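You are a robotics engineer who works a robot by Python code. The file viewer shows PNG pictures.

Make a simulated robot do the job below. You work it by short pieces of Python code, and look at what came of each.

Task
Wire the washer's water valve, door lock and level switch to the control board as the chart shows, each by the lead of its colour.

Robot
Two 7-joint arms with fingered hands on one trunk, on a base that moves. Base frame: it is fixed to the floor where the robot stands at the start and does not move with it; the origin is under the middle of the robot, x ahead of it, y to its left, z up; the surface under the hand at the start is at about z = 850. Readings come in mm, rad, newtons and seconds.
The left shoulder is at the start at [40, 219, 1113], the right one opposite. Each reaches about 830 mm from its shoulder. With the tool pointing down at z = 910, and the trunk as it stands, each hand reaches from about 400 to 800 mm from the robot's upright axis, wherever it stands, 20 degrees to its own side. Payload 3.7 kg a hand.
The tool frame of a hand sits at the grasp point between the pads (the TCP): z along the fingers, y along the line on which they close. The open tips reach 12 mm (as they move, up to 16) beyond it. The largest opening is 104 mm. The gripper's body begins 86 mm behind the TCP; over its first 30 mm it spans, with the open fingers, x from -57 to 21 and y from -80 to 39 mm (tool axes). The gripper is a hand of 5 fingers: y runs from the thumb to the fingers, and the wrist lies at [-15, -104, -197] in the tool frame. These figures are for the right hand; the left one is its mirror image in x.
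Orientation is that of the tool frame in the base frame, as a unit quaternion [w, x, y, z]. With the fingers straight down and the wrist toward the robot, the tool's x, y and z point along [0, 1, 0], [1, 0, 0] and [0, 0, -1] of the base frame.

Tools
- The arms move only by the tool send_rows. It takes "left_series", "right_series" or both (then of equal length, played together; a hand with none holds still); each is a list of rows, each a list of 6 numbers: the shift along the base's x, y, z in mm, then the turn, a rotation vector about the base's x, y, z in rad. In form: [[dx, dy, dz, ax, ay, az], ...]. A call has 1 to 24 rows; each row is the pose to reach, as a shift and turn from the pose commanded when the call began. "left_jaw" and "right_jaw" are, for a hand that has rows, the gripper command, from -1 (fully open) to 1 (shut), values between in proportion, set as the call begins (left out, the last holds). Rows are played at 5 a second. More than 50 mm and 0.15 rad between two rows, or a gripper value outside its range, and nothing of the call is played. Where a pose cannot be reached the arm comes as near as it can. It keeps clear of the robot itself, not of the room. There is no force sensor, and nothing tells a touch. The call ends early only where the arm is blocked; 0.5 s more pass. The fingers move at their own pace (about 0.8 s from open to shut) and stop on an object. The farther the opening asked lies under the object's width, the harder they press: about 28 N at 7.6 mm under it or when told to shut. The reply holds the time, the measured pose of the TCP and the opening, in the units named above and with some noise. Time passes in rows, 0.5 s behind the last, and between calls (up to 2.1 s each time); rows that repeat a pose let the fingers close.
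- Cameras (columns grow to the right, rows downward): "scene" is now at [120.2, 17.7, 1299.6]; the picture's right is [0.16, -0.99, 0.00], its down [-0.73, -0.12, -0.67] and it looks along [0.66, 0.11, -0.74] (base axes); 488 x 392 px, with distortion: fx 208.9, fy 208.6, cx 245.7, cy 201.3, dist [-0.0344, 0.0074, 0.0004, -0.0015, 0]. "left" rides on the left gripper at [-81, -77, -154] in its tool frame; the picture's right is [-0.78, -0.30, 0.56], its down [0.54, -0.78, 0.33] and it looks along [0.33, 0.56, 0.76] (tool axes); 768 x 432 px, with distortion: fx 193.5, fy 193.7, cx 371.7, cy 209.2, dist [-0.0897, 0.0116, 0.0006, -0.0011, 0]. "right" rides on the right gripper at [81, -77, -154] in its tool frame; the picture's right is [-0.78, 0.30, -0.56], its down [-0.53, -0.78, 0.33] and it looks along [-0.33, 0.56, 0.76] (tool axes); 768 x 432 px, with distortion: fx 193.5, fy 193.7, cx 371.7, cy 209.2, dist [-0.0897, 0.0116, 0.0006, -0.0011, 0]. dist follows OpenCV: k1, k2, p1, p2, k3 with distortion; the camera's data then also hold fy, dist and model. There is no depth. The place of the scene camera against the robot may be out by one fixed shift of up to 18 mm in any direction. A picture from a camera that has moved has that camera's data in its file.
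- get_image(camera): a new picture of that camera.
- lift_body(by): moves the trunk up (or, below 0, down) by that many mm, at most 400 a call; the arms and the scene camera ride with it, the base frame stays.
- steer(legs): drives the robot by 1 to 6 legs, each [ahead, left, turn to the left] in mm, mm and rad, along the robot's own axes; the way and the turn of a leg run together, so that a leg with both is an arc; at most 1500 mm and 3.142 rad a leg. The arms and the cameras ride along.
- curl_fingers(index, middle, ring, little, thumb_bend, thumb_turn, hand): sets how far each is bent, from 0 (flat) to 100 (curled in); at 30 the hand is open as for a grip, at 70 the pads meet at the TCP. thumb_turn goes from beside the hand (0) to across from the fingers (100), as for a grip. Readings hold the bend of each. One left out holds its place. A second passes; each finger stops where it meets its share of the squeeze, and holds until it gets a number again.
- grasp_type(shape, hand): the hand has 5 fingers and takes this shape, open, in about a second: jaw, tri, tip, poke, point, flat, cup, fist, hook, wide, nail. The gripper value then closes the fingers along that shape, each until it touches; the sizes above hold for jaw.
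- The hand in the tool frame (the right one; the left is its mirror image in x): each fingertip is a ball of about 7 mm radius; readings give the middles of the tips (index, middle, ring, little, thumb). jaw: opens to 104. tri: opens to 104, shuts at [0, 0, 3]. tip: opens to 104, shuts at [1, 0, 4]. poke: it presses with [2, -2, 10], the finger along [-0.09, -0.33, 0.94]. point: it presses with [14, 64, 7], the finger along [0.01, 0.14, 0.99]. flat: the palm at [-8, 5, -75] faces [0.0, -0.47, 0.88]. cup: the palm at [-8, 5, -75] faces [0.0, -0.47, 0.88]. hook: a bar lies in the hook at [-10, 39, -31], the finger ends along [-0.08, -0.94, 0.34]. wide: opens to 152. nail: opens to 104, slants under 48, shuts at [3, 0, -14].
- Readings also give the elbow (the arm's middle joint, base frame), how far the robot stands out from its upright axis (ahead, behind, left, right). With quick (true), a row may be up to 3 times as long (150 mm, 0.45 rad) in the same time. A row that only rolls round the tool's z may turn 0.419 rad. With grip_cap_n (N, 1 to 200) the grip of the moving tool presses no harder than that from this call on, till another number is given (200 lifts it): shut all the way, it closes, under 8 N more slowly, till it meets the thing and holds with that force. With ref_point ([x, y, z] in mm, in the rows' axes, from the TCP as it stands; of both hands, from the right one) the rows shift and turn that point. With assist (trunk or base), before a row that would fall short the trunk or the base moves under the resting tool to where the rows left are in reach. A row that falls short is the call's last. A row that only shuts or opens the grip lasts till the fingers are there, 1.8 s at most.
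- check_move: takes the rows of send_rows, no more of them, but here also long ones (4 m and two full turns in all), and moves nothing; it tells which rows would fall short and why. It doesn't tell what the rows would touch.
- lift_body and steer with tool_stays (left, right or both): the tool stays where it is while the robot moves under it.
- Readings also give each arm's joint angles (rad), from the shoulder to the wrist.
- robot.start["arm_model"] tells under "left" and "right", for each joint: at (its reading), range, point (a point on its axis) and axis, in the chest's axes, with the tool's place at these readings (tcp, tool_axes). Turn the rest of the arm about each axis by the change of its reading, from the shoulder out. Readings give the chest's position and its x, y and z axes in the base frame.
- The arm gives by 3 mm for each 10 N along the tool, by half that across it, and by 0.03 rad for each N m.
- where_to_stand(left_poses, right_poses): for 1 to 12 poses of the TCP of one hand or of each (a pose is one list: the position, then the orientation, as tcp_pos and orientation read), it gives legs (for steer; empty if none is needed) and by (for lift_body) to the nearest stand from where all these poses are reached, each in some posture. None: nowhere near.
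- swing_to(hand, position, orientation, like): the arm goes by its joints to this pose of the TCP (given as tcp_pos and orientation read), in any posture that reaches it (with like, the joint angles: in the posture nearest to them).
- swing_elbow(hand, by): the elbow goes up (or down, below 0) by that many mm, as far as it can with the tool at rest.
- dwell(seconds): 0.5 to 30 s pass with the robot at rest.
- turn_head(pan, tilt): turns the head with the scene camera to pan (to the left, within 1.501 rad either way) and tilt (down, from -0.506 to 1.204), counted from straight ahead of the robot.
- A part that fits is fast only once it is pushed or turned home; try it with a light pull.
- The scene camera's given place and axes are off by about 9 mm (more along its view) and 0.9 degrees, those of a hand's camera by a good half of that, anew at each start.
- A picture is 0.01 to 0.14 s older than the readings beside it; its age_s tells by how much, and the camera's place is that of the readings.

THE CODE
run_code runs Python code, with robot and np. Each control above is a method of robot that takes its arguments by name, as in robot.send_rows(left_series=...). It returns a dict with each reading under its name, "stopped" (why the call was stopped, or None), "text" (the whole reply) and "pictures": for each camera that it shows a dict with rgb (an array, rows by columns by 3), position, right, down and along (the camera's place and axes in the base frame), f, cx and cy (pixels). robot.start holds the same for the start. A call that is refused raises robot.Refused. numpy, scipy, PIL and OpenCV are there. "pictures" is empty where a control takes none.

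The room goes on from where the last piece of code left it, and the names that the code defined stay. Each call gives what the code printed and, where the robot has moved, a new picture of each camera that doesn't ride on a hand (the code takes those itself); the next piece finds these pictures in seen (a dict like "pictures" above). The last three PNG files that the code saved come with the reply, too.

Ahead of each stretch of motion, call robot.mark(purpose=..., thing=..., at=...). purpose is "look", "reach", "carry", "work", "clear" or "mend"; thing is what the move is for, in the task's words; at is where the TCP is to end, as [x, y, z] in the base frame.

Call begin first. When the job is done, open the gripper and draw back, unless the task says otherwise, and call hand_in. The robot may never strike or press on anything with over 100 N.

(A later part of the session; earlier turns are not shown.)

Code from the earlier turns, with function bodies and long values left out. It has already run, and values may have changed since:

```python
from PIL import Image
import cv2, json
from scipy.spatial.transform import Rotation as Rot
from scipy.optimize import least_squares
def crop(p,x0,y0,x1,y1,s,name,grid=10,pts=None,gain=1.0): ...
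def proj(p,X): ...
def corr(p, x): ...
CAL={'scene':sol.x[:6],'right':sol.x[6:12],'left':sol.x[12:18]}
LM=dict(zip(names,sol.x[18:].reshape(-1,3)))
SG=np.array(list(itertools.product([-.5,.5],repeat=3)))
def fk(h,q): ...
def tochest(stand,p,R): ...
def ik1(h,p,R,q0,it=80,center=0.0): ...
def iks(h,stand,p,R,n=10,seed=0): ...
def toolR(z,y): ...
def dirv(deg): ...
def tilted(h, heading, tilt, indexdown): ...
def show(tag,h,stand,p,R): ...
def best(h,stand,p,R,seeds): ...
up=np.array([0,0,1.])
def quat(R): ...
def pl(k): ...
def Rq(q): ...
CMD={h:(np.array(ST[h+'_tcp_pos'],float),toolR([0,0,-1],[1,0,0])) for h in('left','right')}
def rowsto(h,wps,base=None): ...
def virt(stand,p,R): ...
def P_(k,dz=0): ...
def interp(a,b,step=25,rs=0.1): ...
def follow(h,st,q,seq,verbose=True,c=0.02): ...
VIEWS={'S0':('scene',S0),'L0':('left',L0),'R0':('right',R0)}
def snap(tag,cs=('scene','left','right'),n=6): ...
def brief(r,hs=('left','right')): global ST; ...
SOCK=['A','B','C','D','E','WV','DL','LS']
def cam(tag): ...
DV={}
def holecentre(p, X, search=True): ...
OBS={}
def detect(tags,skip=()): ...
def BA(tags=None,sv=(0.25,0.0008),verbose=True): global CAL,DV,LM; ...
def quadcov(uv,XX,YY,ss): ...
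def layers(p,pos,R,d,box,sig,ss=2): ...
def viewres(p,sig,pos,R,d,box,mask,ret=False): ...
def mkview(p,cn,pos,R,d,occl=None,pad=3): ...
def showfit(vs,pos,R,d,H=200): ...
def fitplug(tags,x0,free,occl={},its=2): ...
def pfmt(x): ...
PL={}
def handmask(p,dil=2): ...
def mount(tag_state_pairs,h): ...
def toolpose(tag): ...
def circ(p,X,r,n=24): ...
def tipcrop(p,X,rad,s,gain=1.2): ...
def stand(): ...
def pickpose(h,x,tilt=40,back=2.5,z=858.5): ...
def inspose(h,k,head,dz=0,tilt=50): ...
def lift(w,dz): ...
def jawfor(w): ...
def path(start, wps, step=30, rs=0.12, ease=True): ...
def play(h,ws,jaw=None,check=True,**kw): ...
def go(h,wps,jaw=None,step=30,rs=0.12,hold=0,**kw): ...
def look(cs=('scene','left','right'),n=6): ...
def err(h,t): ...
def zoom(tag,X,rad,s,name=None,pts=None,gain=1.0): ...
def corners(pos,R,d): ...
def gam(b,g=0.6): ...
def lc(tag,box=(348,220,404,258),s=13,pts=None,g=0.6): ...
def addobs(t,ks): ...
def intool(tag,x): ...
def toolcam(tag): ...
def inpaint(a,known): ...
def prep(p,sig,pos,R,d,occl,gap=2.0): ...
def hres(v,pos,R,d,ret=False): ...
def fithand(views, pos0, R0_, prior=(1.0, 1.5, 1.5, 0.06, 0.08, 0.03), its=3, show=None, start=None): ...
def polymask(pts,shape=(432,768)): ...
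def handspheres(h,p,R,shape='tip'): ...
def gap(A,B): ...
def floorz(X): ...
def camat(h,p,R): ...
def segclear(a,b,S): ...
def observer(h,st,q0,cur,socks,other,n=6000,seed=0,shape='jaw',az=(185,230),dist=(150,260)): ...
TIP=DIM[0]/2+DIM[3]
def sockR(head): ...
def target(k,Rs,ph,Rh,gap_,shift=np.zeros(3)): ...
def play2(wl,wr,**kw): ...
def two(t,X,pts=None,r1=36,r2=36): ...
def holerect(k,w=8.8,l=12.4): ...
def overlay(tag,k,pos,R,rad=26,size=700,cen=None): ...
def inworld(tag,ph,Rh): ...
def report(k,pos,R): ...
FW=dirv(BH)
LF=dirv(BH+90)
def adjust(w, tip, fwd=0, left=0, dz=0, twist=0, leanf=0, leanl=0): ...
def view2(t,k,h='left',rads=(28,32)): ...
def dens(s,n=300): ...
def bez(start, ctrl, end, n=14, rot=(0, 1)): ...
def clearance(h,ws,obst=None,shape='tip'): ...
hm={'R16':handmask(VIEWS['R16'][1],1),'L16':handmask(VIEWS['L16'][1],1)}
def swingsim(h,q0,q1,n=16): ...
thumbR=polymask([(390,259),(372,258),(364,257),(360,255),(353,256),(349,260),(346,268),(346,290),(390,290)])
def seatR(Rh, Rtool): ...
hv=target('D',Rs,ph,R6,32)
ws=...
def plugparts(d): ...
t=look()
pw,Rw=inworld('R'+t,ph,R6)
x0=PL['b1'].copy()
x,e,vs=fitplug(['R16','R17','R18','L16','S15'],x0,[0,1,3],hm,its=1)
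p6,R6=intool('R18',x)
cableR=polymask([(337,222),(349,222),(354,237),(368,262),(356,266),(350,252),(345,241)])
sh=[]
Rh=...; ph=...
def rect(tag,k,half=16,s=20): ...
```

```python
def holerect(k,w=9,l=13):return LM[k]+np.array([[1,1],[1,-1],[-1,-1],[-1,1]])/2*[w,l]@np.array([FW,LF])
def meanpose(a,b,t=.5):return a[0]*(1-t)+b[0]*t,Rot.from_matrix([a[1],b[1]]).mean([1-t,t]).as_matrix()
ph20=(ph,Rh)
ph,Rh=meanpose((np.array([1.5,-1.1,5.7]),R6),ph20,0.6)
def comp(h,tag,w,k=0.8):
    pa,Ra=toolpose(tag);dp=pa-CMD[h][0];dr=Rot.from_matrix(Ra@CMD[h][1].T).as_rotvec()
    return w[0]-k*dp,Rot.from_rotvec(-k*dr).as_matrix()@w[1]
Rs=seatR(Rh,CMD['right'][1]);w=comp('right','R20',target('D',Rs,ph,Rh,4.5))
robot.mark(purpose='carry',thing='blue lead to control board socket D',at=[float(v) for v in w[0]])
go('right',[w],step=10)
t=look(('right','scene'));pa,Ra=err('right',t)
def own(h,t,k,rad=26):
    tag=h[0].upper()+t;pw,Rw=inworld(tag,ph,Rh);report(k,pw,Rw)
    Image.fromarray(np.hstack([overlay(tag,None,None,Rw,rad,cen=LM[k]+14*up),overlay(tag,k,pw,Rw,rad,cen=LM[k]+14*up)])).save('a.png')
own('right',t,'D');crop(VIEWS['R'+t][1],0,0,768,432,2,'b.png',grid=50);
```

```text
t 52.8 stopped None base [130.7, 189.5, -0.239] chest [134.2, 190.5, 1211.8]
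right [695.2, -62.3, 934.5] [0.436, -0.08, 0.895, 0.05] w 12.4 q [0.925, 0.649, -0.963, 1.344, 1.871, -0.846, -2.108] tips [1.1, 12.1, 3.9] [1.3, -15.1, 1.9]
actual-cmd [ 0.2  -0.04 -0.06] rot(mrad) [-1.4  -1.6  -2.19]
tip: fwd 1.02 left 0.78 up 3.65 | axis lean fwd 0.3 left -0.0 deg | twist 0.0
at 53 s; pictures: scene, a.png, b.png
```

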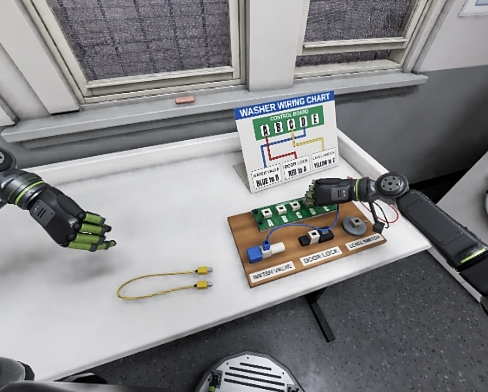

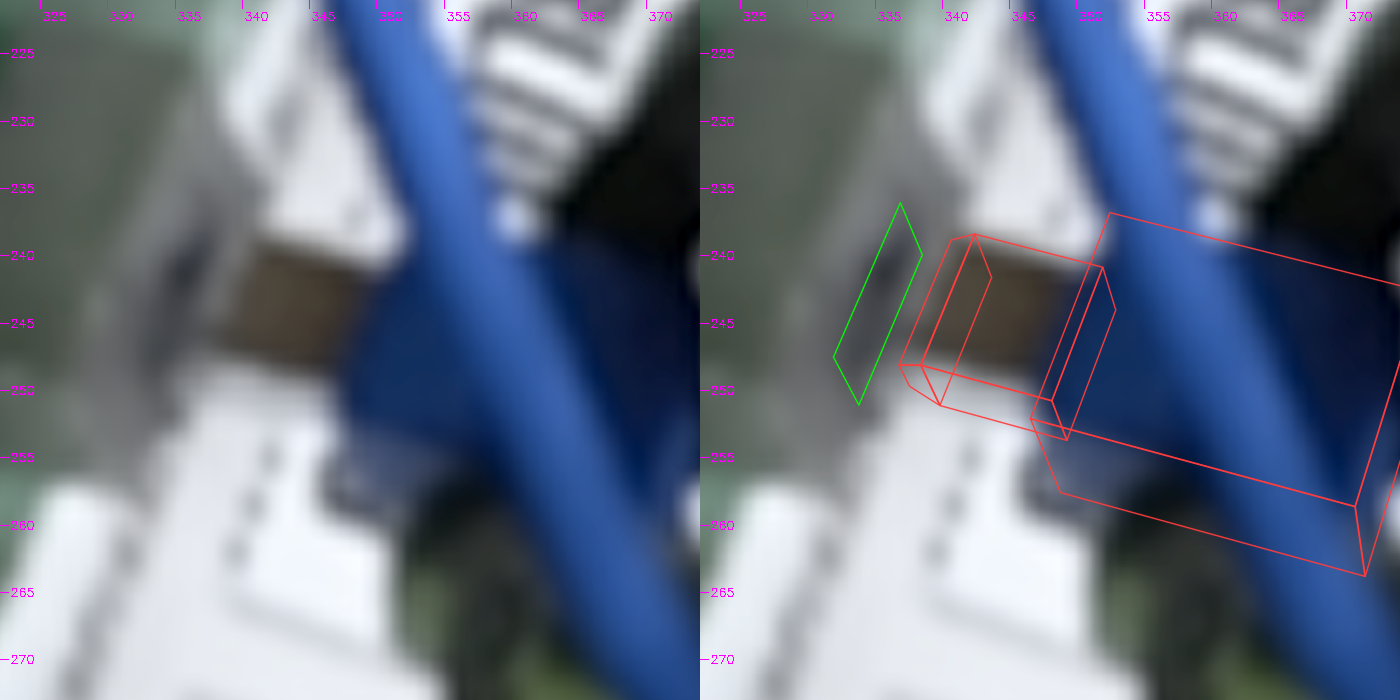

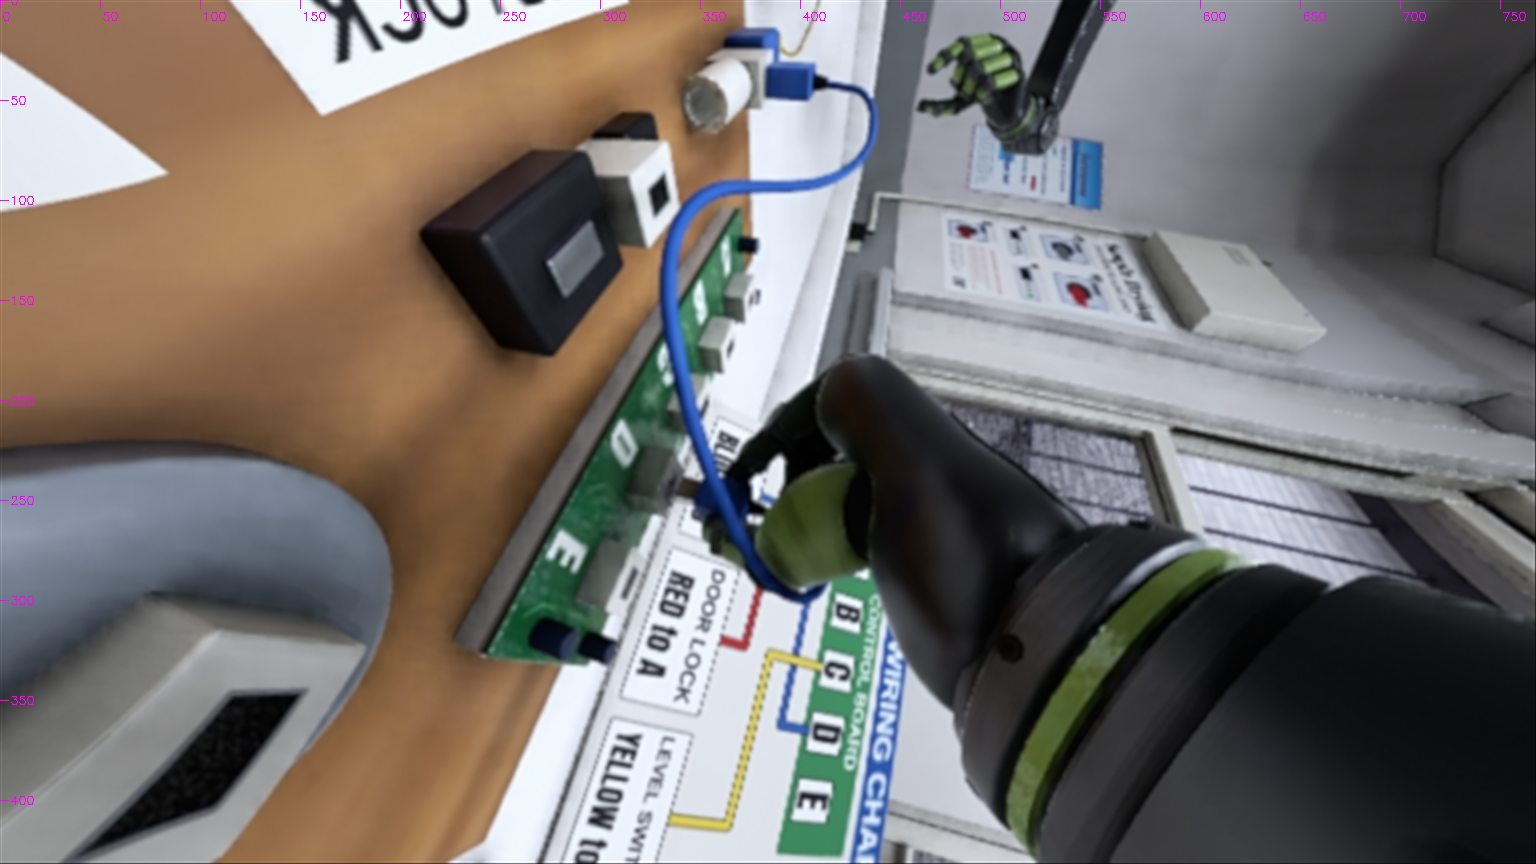

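```python
def refine(tag,ks):
    OBS[tag]={};addobs(tag,ks);cn,p=VIEWS[tag];o=OBS[tag]
    def f(x):return np.r_[((proj(corr(p,CAL[cn]+x),[LM[k] for k in o])-list(o.values()))/0.2).ravel(),x[:3]/0.5,x[3:]/0.0017]
    s=least_squares(f,np.zeros(6),x_scale=[1,1,1,.003,.003,.003]);DV[tag]=s.x;print('dv',s.x[:3],s.x[3:]*1000,'res px',s.fun[:-6]*.2)
refine('R21',['DL','E','D'])
own('right','21','D')
cableR=polymask([(344,222),(355,222),(361,240),(373,262),(359,266),(354,250),(351,241)]);sh=[]
p21=fithand([(toolcam('R21'),1.0,thumbR|cableR)],ph,Rh,prior=(1,0.7,1,0.03,0.04,0.04),show=sh);report('D',*inworld('R21',*p21))
Image.fromarray(np.hstack(sh)).save('b.png')
```

```text
R21 DL shift 0.62 [-0.06 -1.02]
R21 E shift 1.57 [ 0.46 -1.73]
R21 D shift 0.68 [-0.24  0.06]
dv [ 0.07  0.6  -0.32] [-1.23 -0.19  0.55] res px [ 0.04  0.18 -0.32  0.69  0.3  -0.92]
tip: fwd 1.18 left -0.07 up 3.90 | axis lean fwd 0.3 left -0.0 deg | twist -0.1
shift [-0.02  0.82 -0.34] rot deg [2.29 0.75 0.74] sd [0.17 0.59 0.29] [1.36 0.7  1.32] rms 0.73
tip: fwd 0.04 left -0.73 up 3.92 | axis lean fwd -0.5 left -0.8 deg | twist -2.4
at 53 s; pictures: a.png, b.png
```

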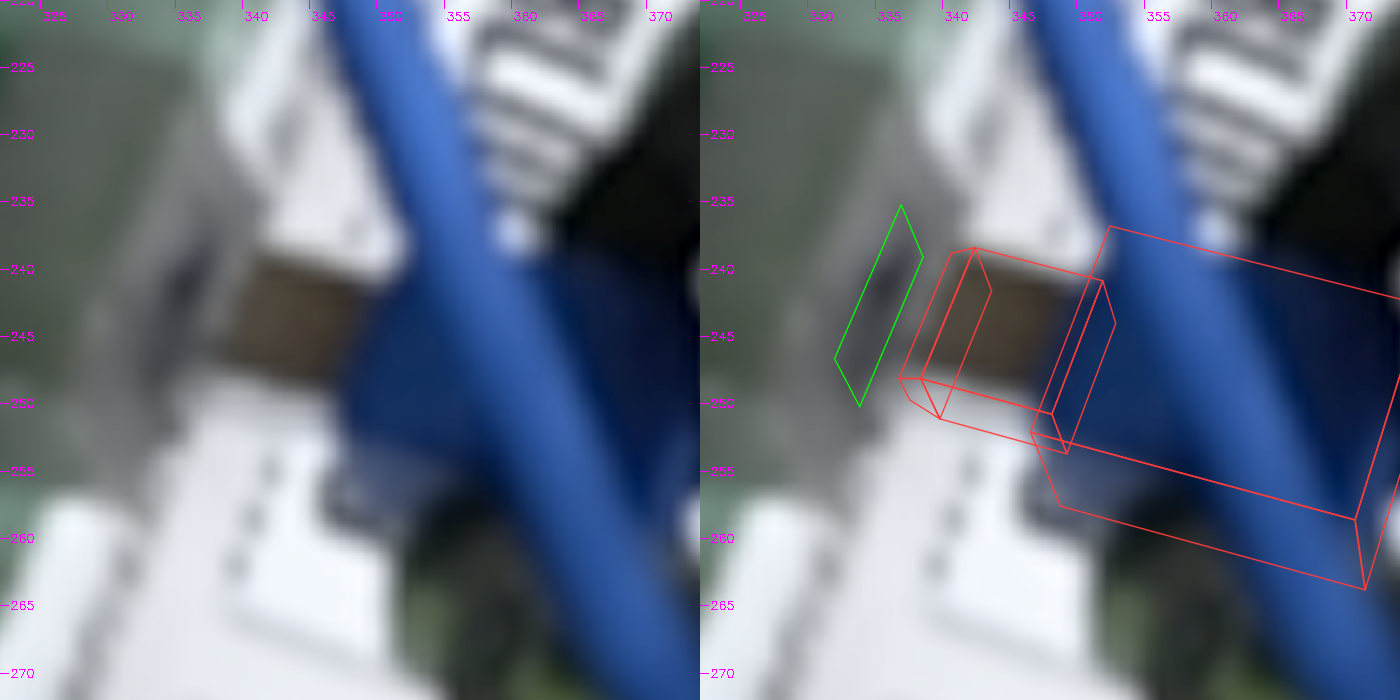

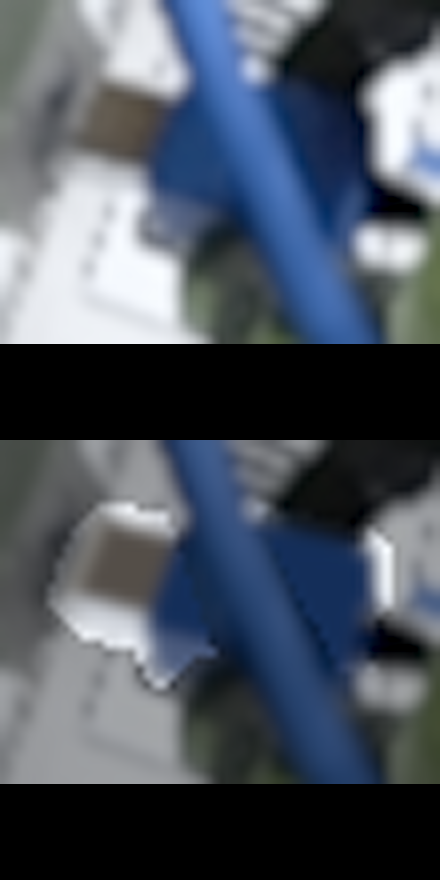

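```python
c=(CMD['right'][0]-0.5*FW+0.1*LF,CMD['right'][1])
robot.mark(purpose='work',thing='blue lead into socket D',at=[float(v) for v in lift(c,-18)[0]])
play('right',[lift(c,-d) for d in(2,4,6.5,9)])
t=look(('right',));pa,Ra=err('right',t);own('right',t,'D')
```

```text
t 54.0 stopped None base [130.7, 189.5, -0.239] chest [132.5, 191.2, 1211.8]
right [693.1, -60.4, 927.9] [0.437, -0.08, 0.894, 0.05] w 12.3 q [0.927, 0.66, -0.991, 1.344, 1.897, -0.826, -2.128] tips [1.1, 12.1, 3.9] [-0.5, -15.0, 3.0]
actual-cmd [-1.99 -0.34  1.72] rot(mrad) [-0.39 -2.04 -1.15]
tip: fwd -1.67 left 1.09 up -3.57 | axis lean fwd 0.3 left 0.0 deg | twist 0.1
at 54 s; pictures: scene, a.png
```

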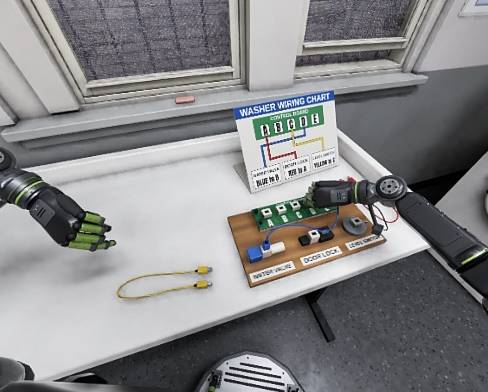

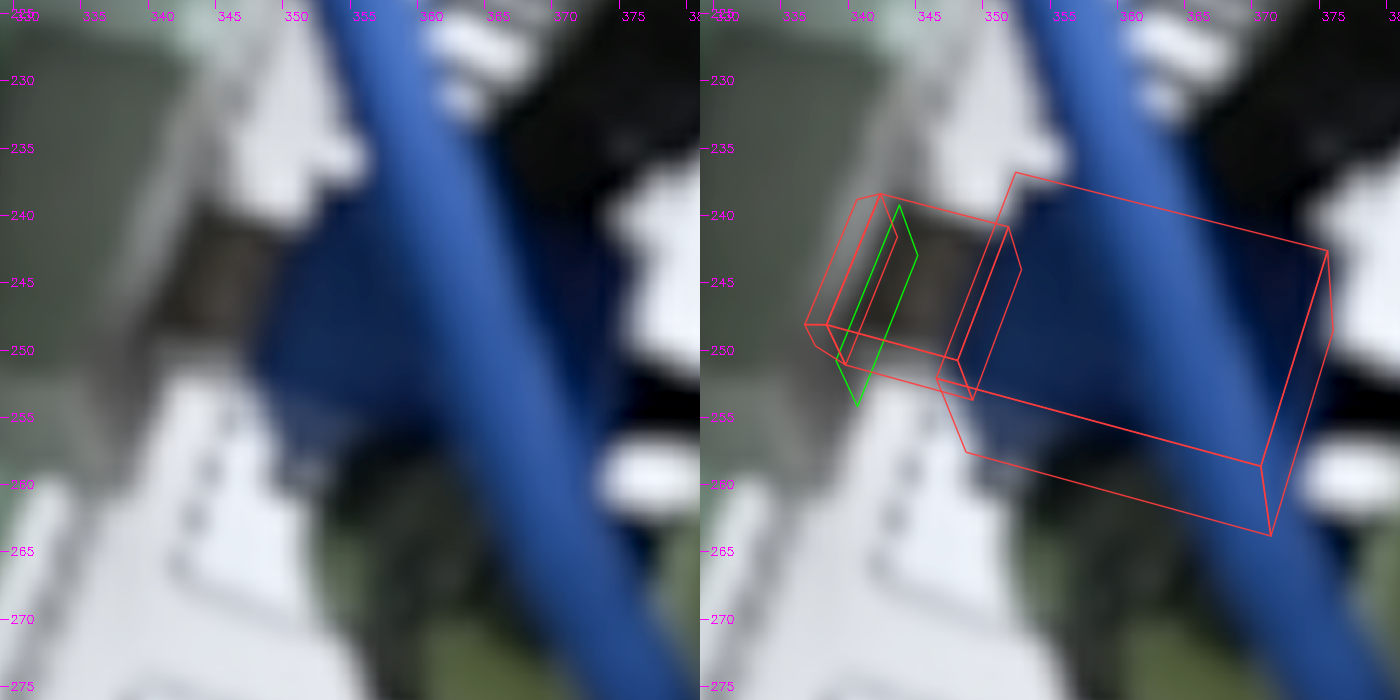

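```python
c=CMD['right']
play('right',[(c[0]-d*up+min(d/6,1)*1.8*FW,c[1]) for d in(3,6,9,12,14,15)])
t=look(('right','scene'));pa,Ra=err('right',t);own('right',t,'D')
```

```text
t 55.3 stopped None base [130.6, 189.5, -0.239] chest [129.7, 190.9, 1211.5]
right [693.4, -60.6, 922.2] [0.442, -0.078, 0.892, 0.051] w 10.3 q [0.909, 0.642, -0.981, 1.321, 1.901, -0.819, -2.159] tips [1.1, 12.1, 3.9] [-2.9, -12.8, 2.3]
actual-cmd [-2.25 -0.45 13.55] rot(mrad) [  4.97 -14.08  -5.44]
tip: fwd 0.22 left 1.10 up -6.69 | axis lean fwd 1.0 left 0.2 deg | twist -0.2
at 55 s; pictures: scene, a.png
```

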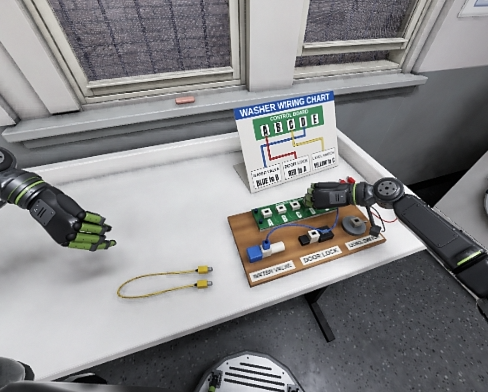

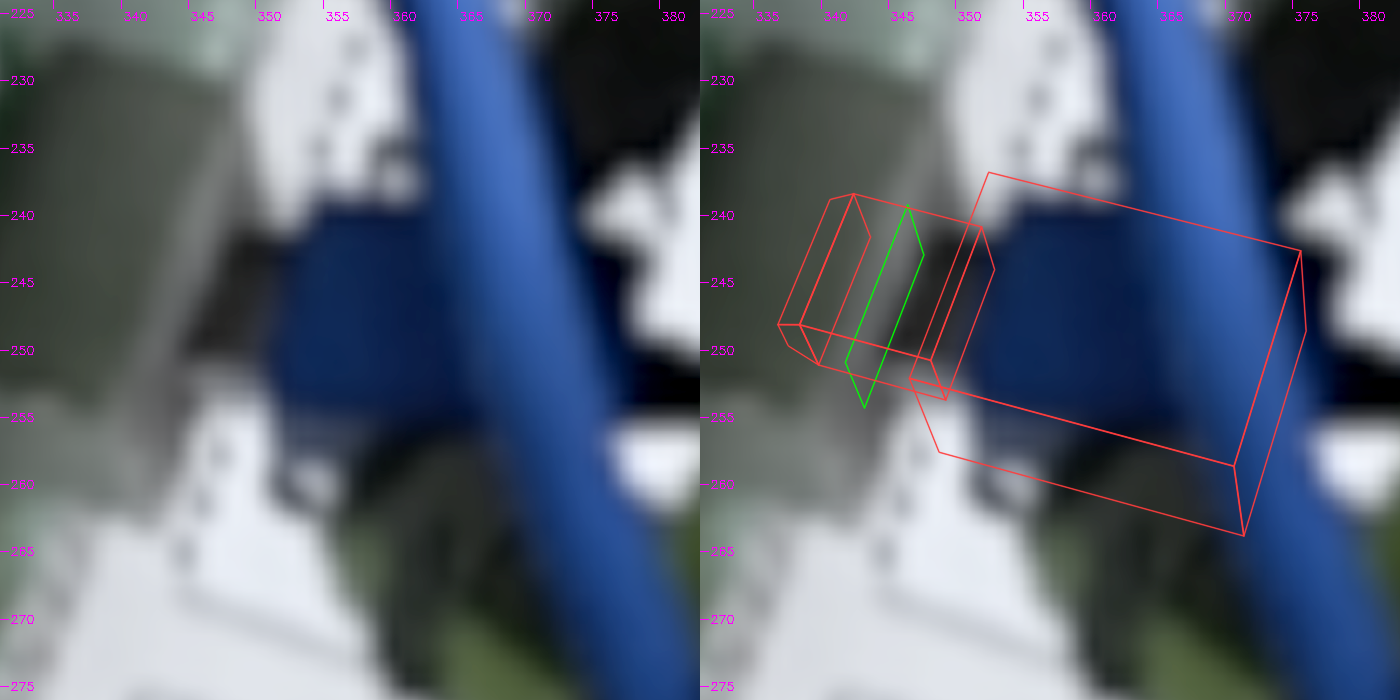

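```python
cableR=polymask([(359,222),(372,222),(375,240),(380,265),(365,266),(363,250),(361,238)]);sh=[]
thumbR2=polymask([(390,257),(372,256),(364,255),(358,256),(354,259),(349,258),(346,268),(346,290),(390,290)])
sock=polymask([(330,230),(348,230),(343,250),(341,262),(330,262)])
st=[-3,0,0,0,0,0]
p23=fithand([(toolcam('R23'),1.0,thumbR2|cableR|sock)],ph,Rh,prior=(5,1.5,2,0.1,0.25,0.25),show=sh,start=st,its=4);report('D',*inworld('R23',*p23))
Image.fromarray(np.hstack(sh)).save('b.png')
Image.fromarray(np.vstack([np.hstack([lc('R'+k,(335,228,390,272),13,g=0.5) for k in ks]) for ks in(('19','21'),('22','23'))])).save('a.png')
crop(VIEWS['S23'][1],280,165,360,225,16,'c.png',gain=1.3);
```

```text
shift [-3.16  0.52  0.78] rot deg [-5.28  4.89  0.41] sd [0.3  1.14 0.48] [2.54 1.04 2.05] rms 0.66
tip: fwd -0.43 left -0.22 up -3.45 | axis lean fwd 0.8 left -4.7 deg | twist 5.1
at 55 s; pictures: b.png, a.png, c.png
```

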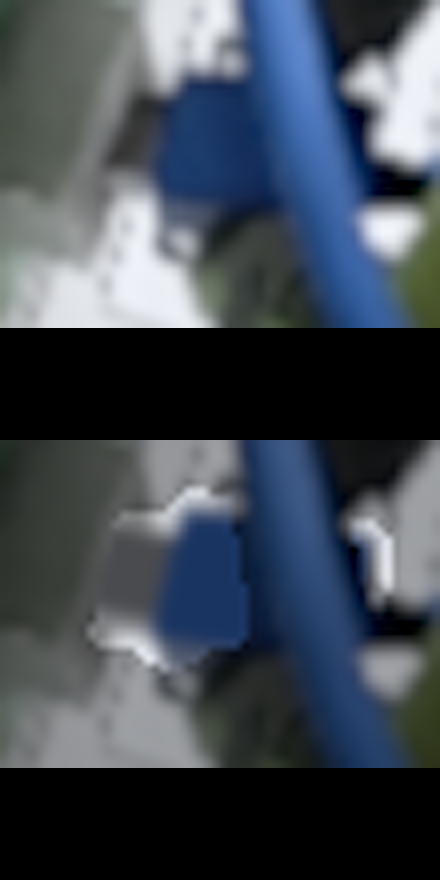

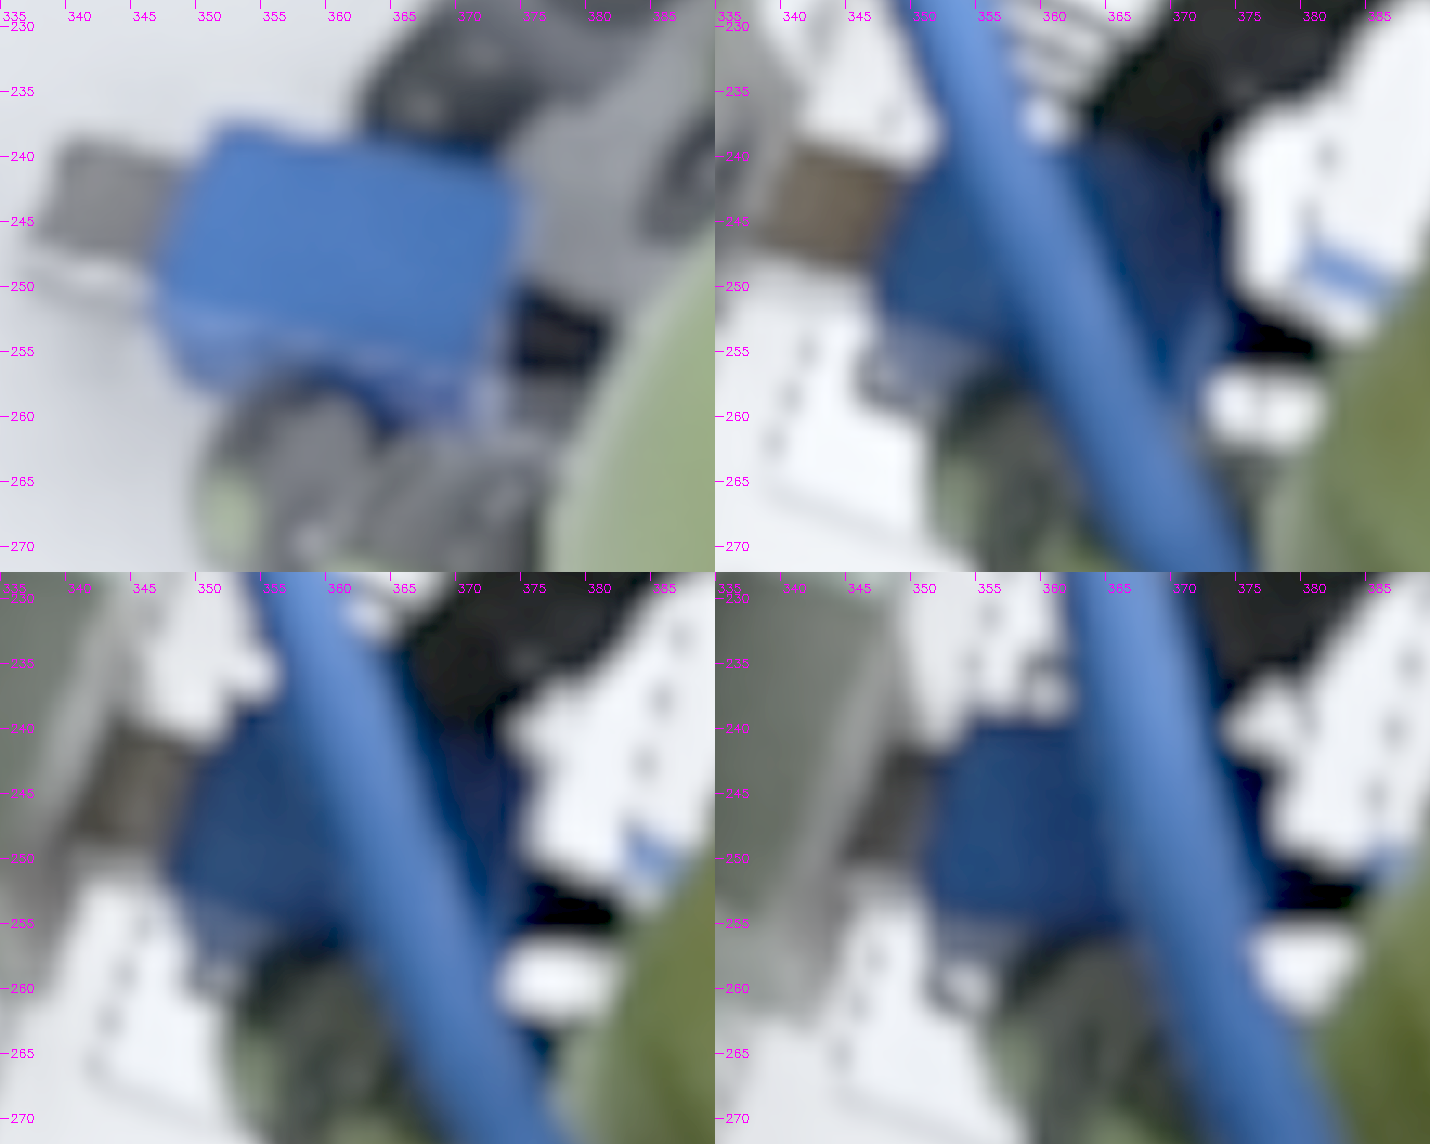

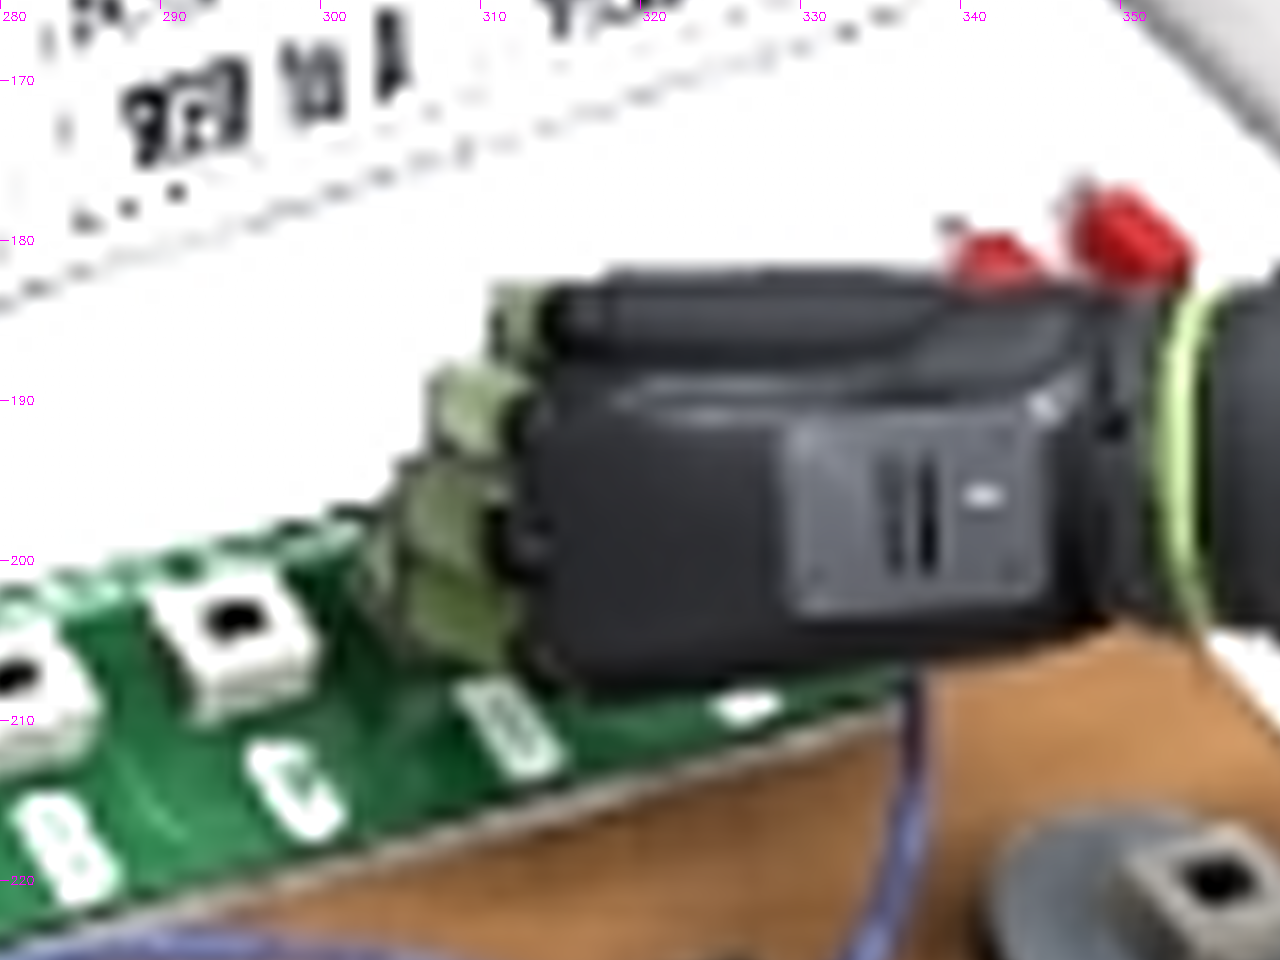

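```python
c=CMD['right'];tipc=LM['D']-4*up
w=adjust((c[0]+10*up-1.0*FW,c[1]),tipc,left=-0.8,leanl=2.5)
robot.mark(purpose='mend',thing='straighten the blue plug in socket D',at=[float(v) for v in w[0]])
play('right',interp(c,w,3.5,0.02))
t=look(('right',));pa,Ra=err('right',t);own('right',t,'D')
Image.fromarray(np.hstack([lc('R'+k,(335,228,390,272),13,g=0.5) for k in ('23',t)])).save('b.png')
```

```text
t 56.3 stopped None base [130.7, 189.5, -0.239] chest [132.0, 190.3, 1211.3]
right [694.1, -60.0, 924.0] [0.434, -0.075, 0.895, 0.07] w 10.2 q [0.908, 0.635, -0.96, 1.297, 1.937, -0.855, -2.175] tips [0.4, 13.2, 3.4] [-1.9, -12.7, 1.6]
actual-cmd [-1.91  1.53  2.69] rot(mrad) [-5.62 -3.58  4.51]
tip: fwd -0.37 left 2.24 up -7.55 | axis lean fwd 0.3 left 2.2 deg | twist 0.4
at 56 s; pictures: scene, a.png, b.png
```

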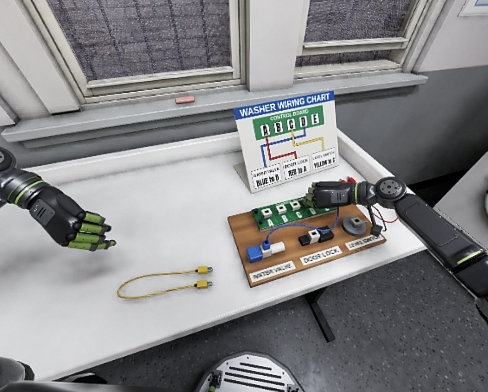

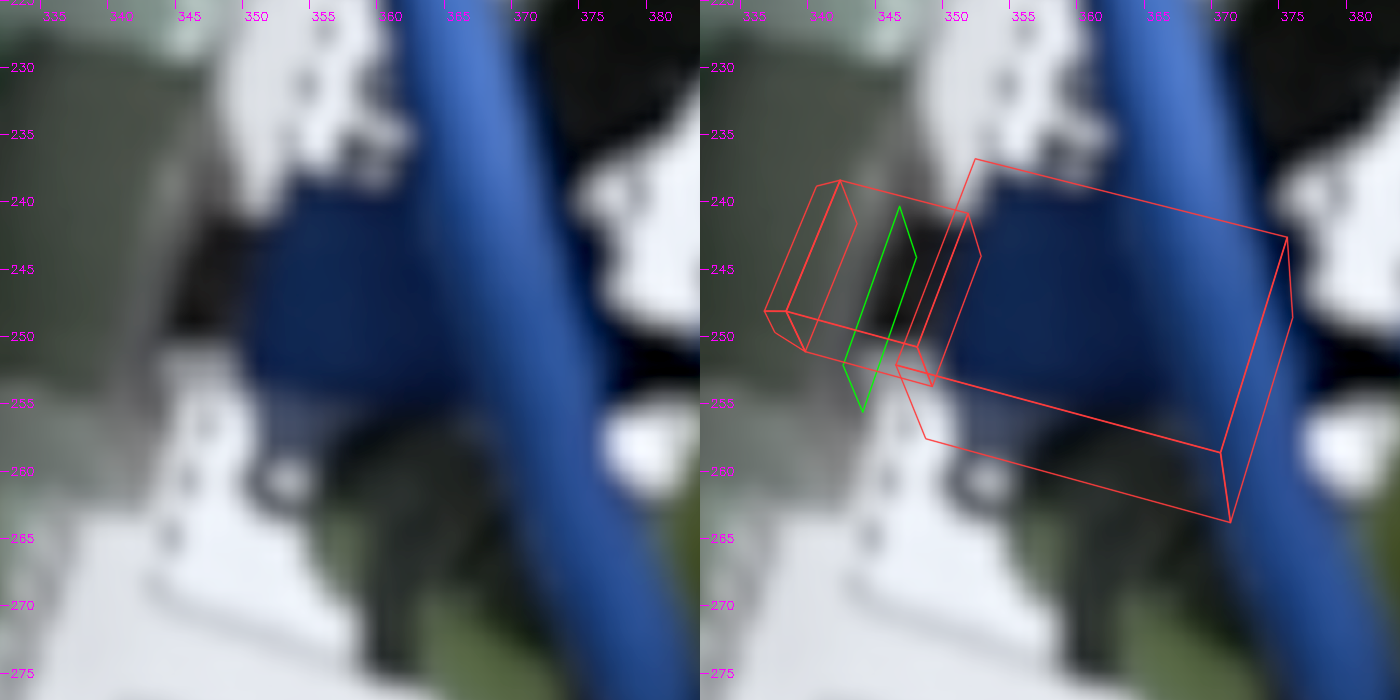

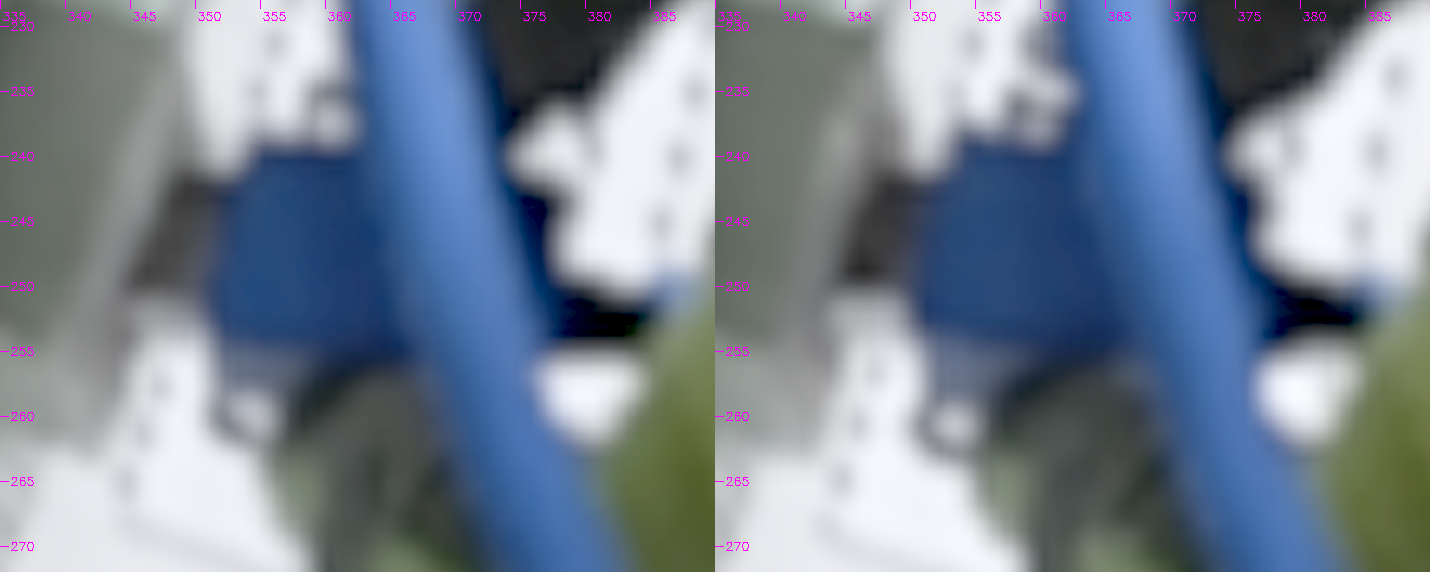

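```python
refine('R24',['DL'])
sh=[]
for pr in((5,1.5,2,0.1,0.25,0.25),(5,1.0,2,0.03,0.25,0.25)):
    p24=fithand([(toolcam('R24'),1.0,thumbR2|cableR|sock)],ph,Rh,prior=pr,show=sh,start=[-2,0,0,0,0,0],its=4);report('D',*inworld('R24',*p24))
Image.fromarray(np.hstack(sh)).save('b.png')
Rs=seatR(Rh,CMD['right'][1])
Image.fromarray(np.hstack([overlay('R24','D',LM['D']+(TIP-5)*up,Rs,26,cen=LM['D']+16*up),overlay('R24','D',*inworld('R24',*p24),26,cen=LM['D']+16*up)])).save('a.png')
```

```text
R24 DL shift 1.67 [ 0.74 -1.72]
dv [-0.41  0.72  0.35] [-1.3  -0.5  -0.49] res px [-0.04  0.08]
shift [-2.23  0.49  1.03] rot deg [-2.84  5.36  0.36] sd [0.31 1.12 0.49] [2.36 1.06 2.06] rms 0.53
tip: fwd -0.18 left 0.15 up -5.61 | axis lean fwd 0.1 left -3.2 deg | twist 3.2
shift [-2.28  0.32  1.01] rot deg [-0.75  4.64 -1.21] sd [0.28 0.85 0.4 ] [1.44 1.38 2.75] rms 0.53
tip: fwd 0.61 left 0.44 up -5.57 | axis lean fwd 1.6 left -2.5 deg | twist 1.1
at 56 s; pictures: b.png, a.png
```

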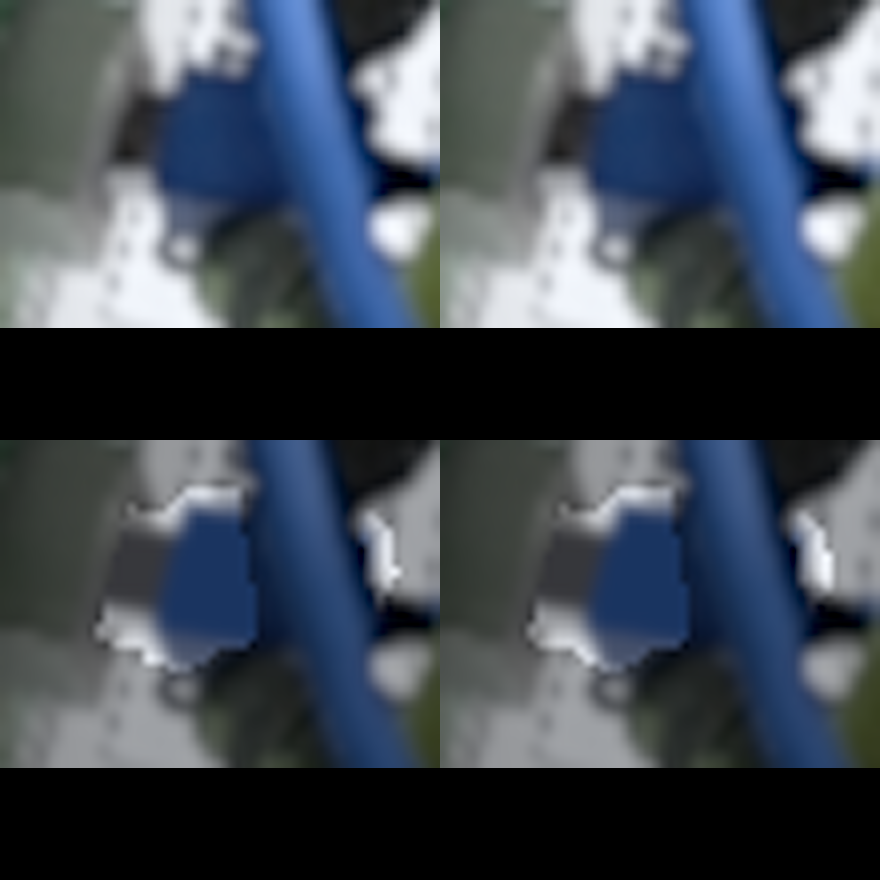

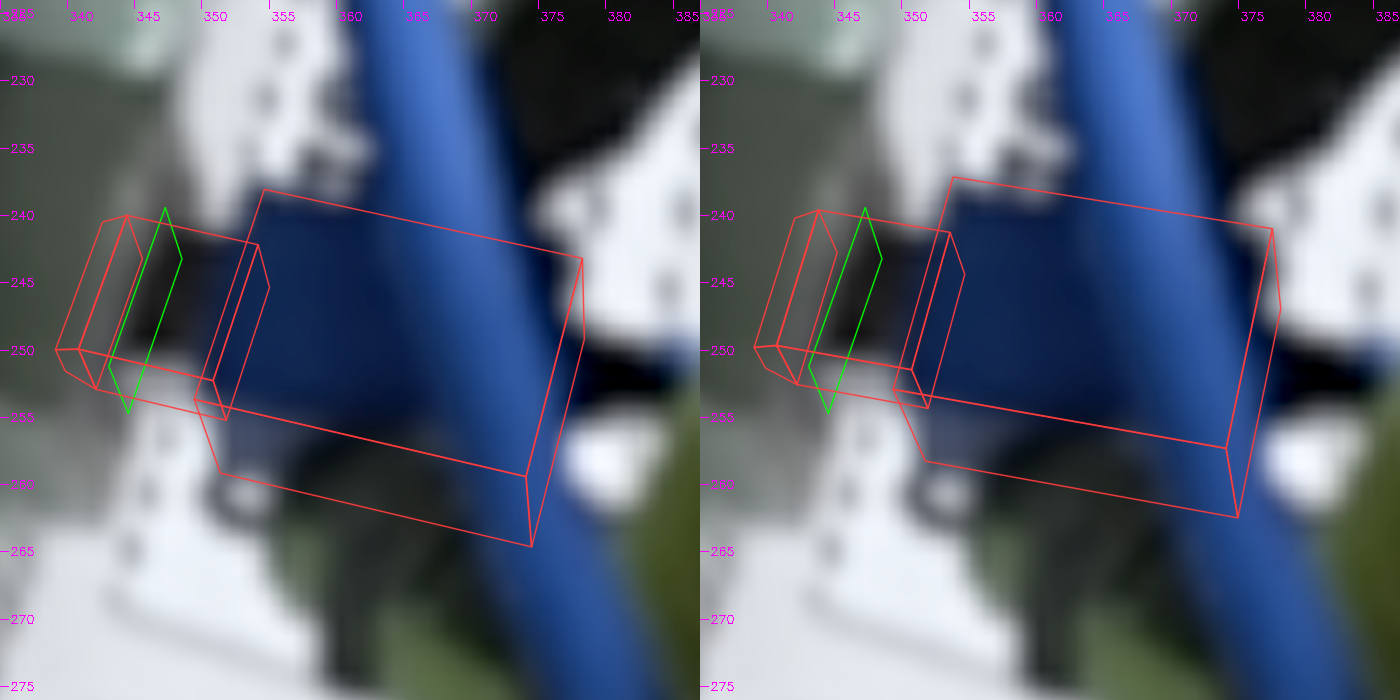

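```python
c=CMD['right']
w=adjust(c,tipc,left=-1.3,leanl=1.5,fwd=0.5)
robot.mark(purpose='work',thing='blue lead into socket D',at=[float(v) for v in lift(w,-5)[0]])
play('right',[w,lift(w,-2),lift(w,-4),lift(w,-5.5)])
t=look(('right',));pa,Ra=err('right',t);refine('R'+t,['DL'])
p25=fithand([(toolcam('R'+t),1.0,thumbR2|cableR|sock)],ph,Rh,prior=(5,1.0,2,0.03,0.25,0.25),start=[-2,0,0,0,0,0],its=3);report('D',*inworld('R'+t,*p25))
Image.fromarray(np.hstack([lc('R'+k,(335,228,390,272),13,g=0.5) for k in ('24',t)])).save('b.png')
```

```text
t 57.3 stopped None base [130.6, 189.5, -0.239] chest [131.1, 190.2, 1211.1]
right [694.5, -60.8, 923.2] [0.433, -0.065, 0.895, 0.084] w 10.2 q [0.894, 0.625, -0.935, 1.267, 1.97, -0.869, -2.204] tips [0.4, 13.2, 3.4] [-3.4, -13.2, 2.5]
actual-cmd [-1.5   1.78  9.01] rot(mrad) [ 3.17 -5.61 -1.03]
R25 DL shift 4.9 [ 2.54 -0.25]
dv [-1.26  0.18 -0.1 ] [-0.17 -1.8  -1.08] res px [-0.13  0.02]
shift [-2.55  0.11  1.29] rot deg [-0.38  3.66  2.19] sd [0.28 0.85 0.39] [1.51 1.39 2.85] rms 0.58
tip: fwd -0.42 left 0.41 up -5.59 | axis lean fwd -1.7 left 0.4 deg | twist 0.5
at 57 s; pictures: scene, b.png
```

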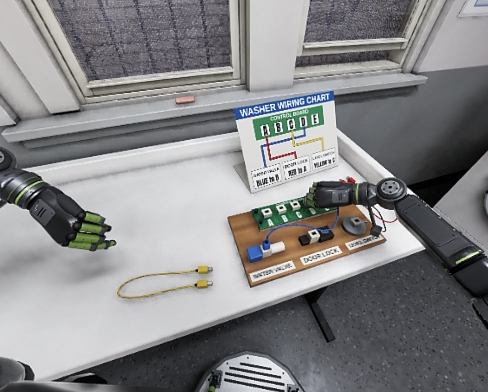

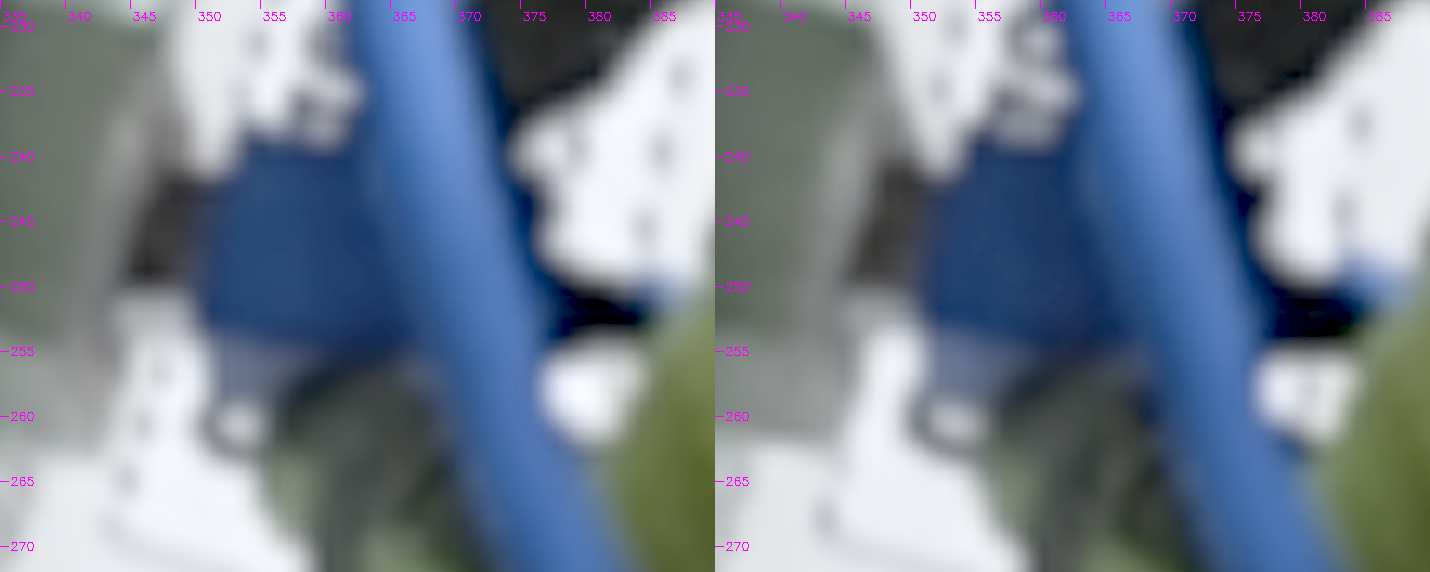

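```python
c=CMD['right']
w=adjust(c,tipc,leanl=0.7,fwd=0.6,dz=-4)
play('right',interp(c,w,1.4,0.02))
t=look(('right',));pa,Ra=err('right',t)
Image.fromarray(np.hstack([lc('R'+k,(335,228,390,272),13,g=0.5) for k in ('25',t)])).save('b.png')
```

```text
t 58.2 stopped None base [130.6, 189.5, -0.239] chest [129.8, 190.7, 1210.4]
right [694.6, -62.4, 921.4] [0.433, -0.064, 0.894, 0.089] w 10.4 q [0.887, 0.618, -0.925, 1.25, 1.986, -0.881, -2.224] tips [0.3, 12.4, 4.5] [-4.0, -12.6, 0.6]
actual-cmd [-3.13  1.44  9.62] rot(mrad) [ 4.74 -7.03  4.03]
at 58 s; pictures: scene, b.png
```

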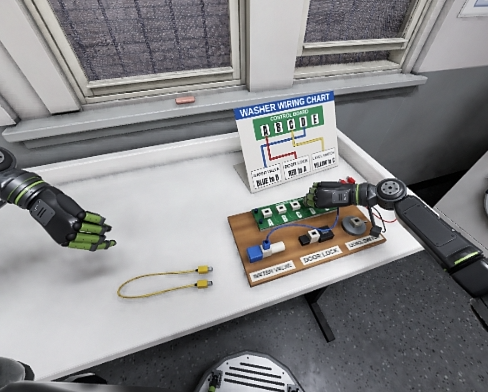

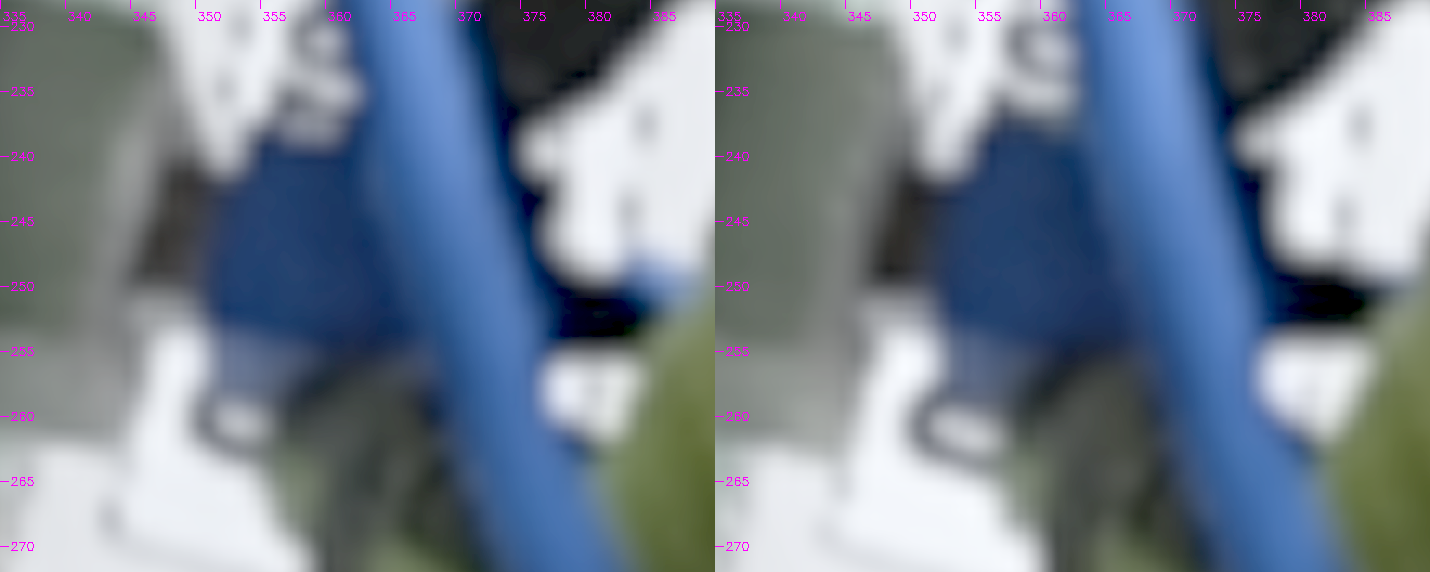

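```python
c=CMD['right']
play('right',[(c[0]+d*FW,c[1]) for d in(1,2,3,3.5)])
t=look(('right',));pa,Ra=err('right',t)
Image.fromarray(np.hstack([lc('R'+k,(335,228,390,272),13,g=0.5) for k in ('26',t)])).save('b.png')
```

```text
t 59.1 stopped None base [130.6, 189.5, -0.239] chest [129.5, 190.7, 1210.9]
right [695.4, -60.9, 920.2] [0.433, -0.064, 0.895, 0.09] w 11.0 q [0.888, 0.611, -0.925, 1.241, 1.984, -0.885, -2.224] tips [0.3, 12.4, 4.5] [-4.0, -12.6, 0.6]
actual-cmd [-5.01  2.02 10.99] rot(mrad) [ 4.5  -5.66  4.35]
at 59 s; pictures: scene, b.png
```

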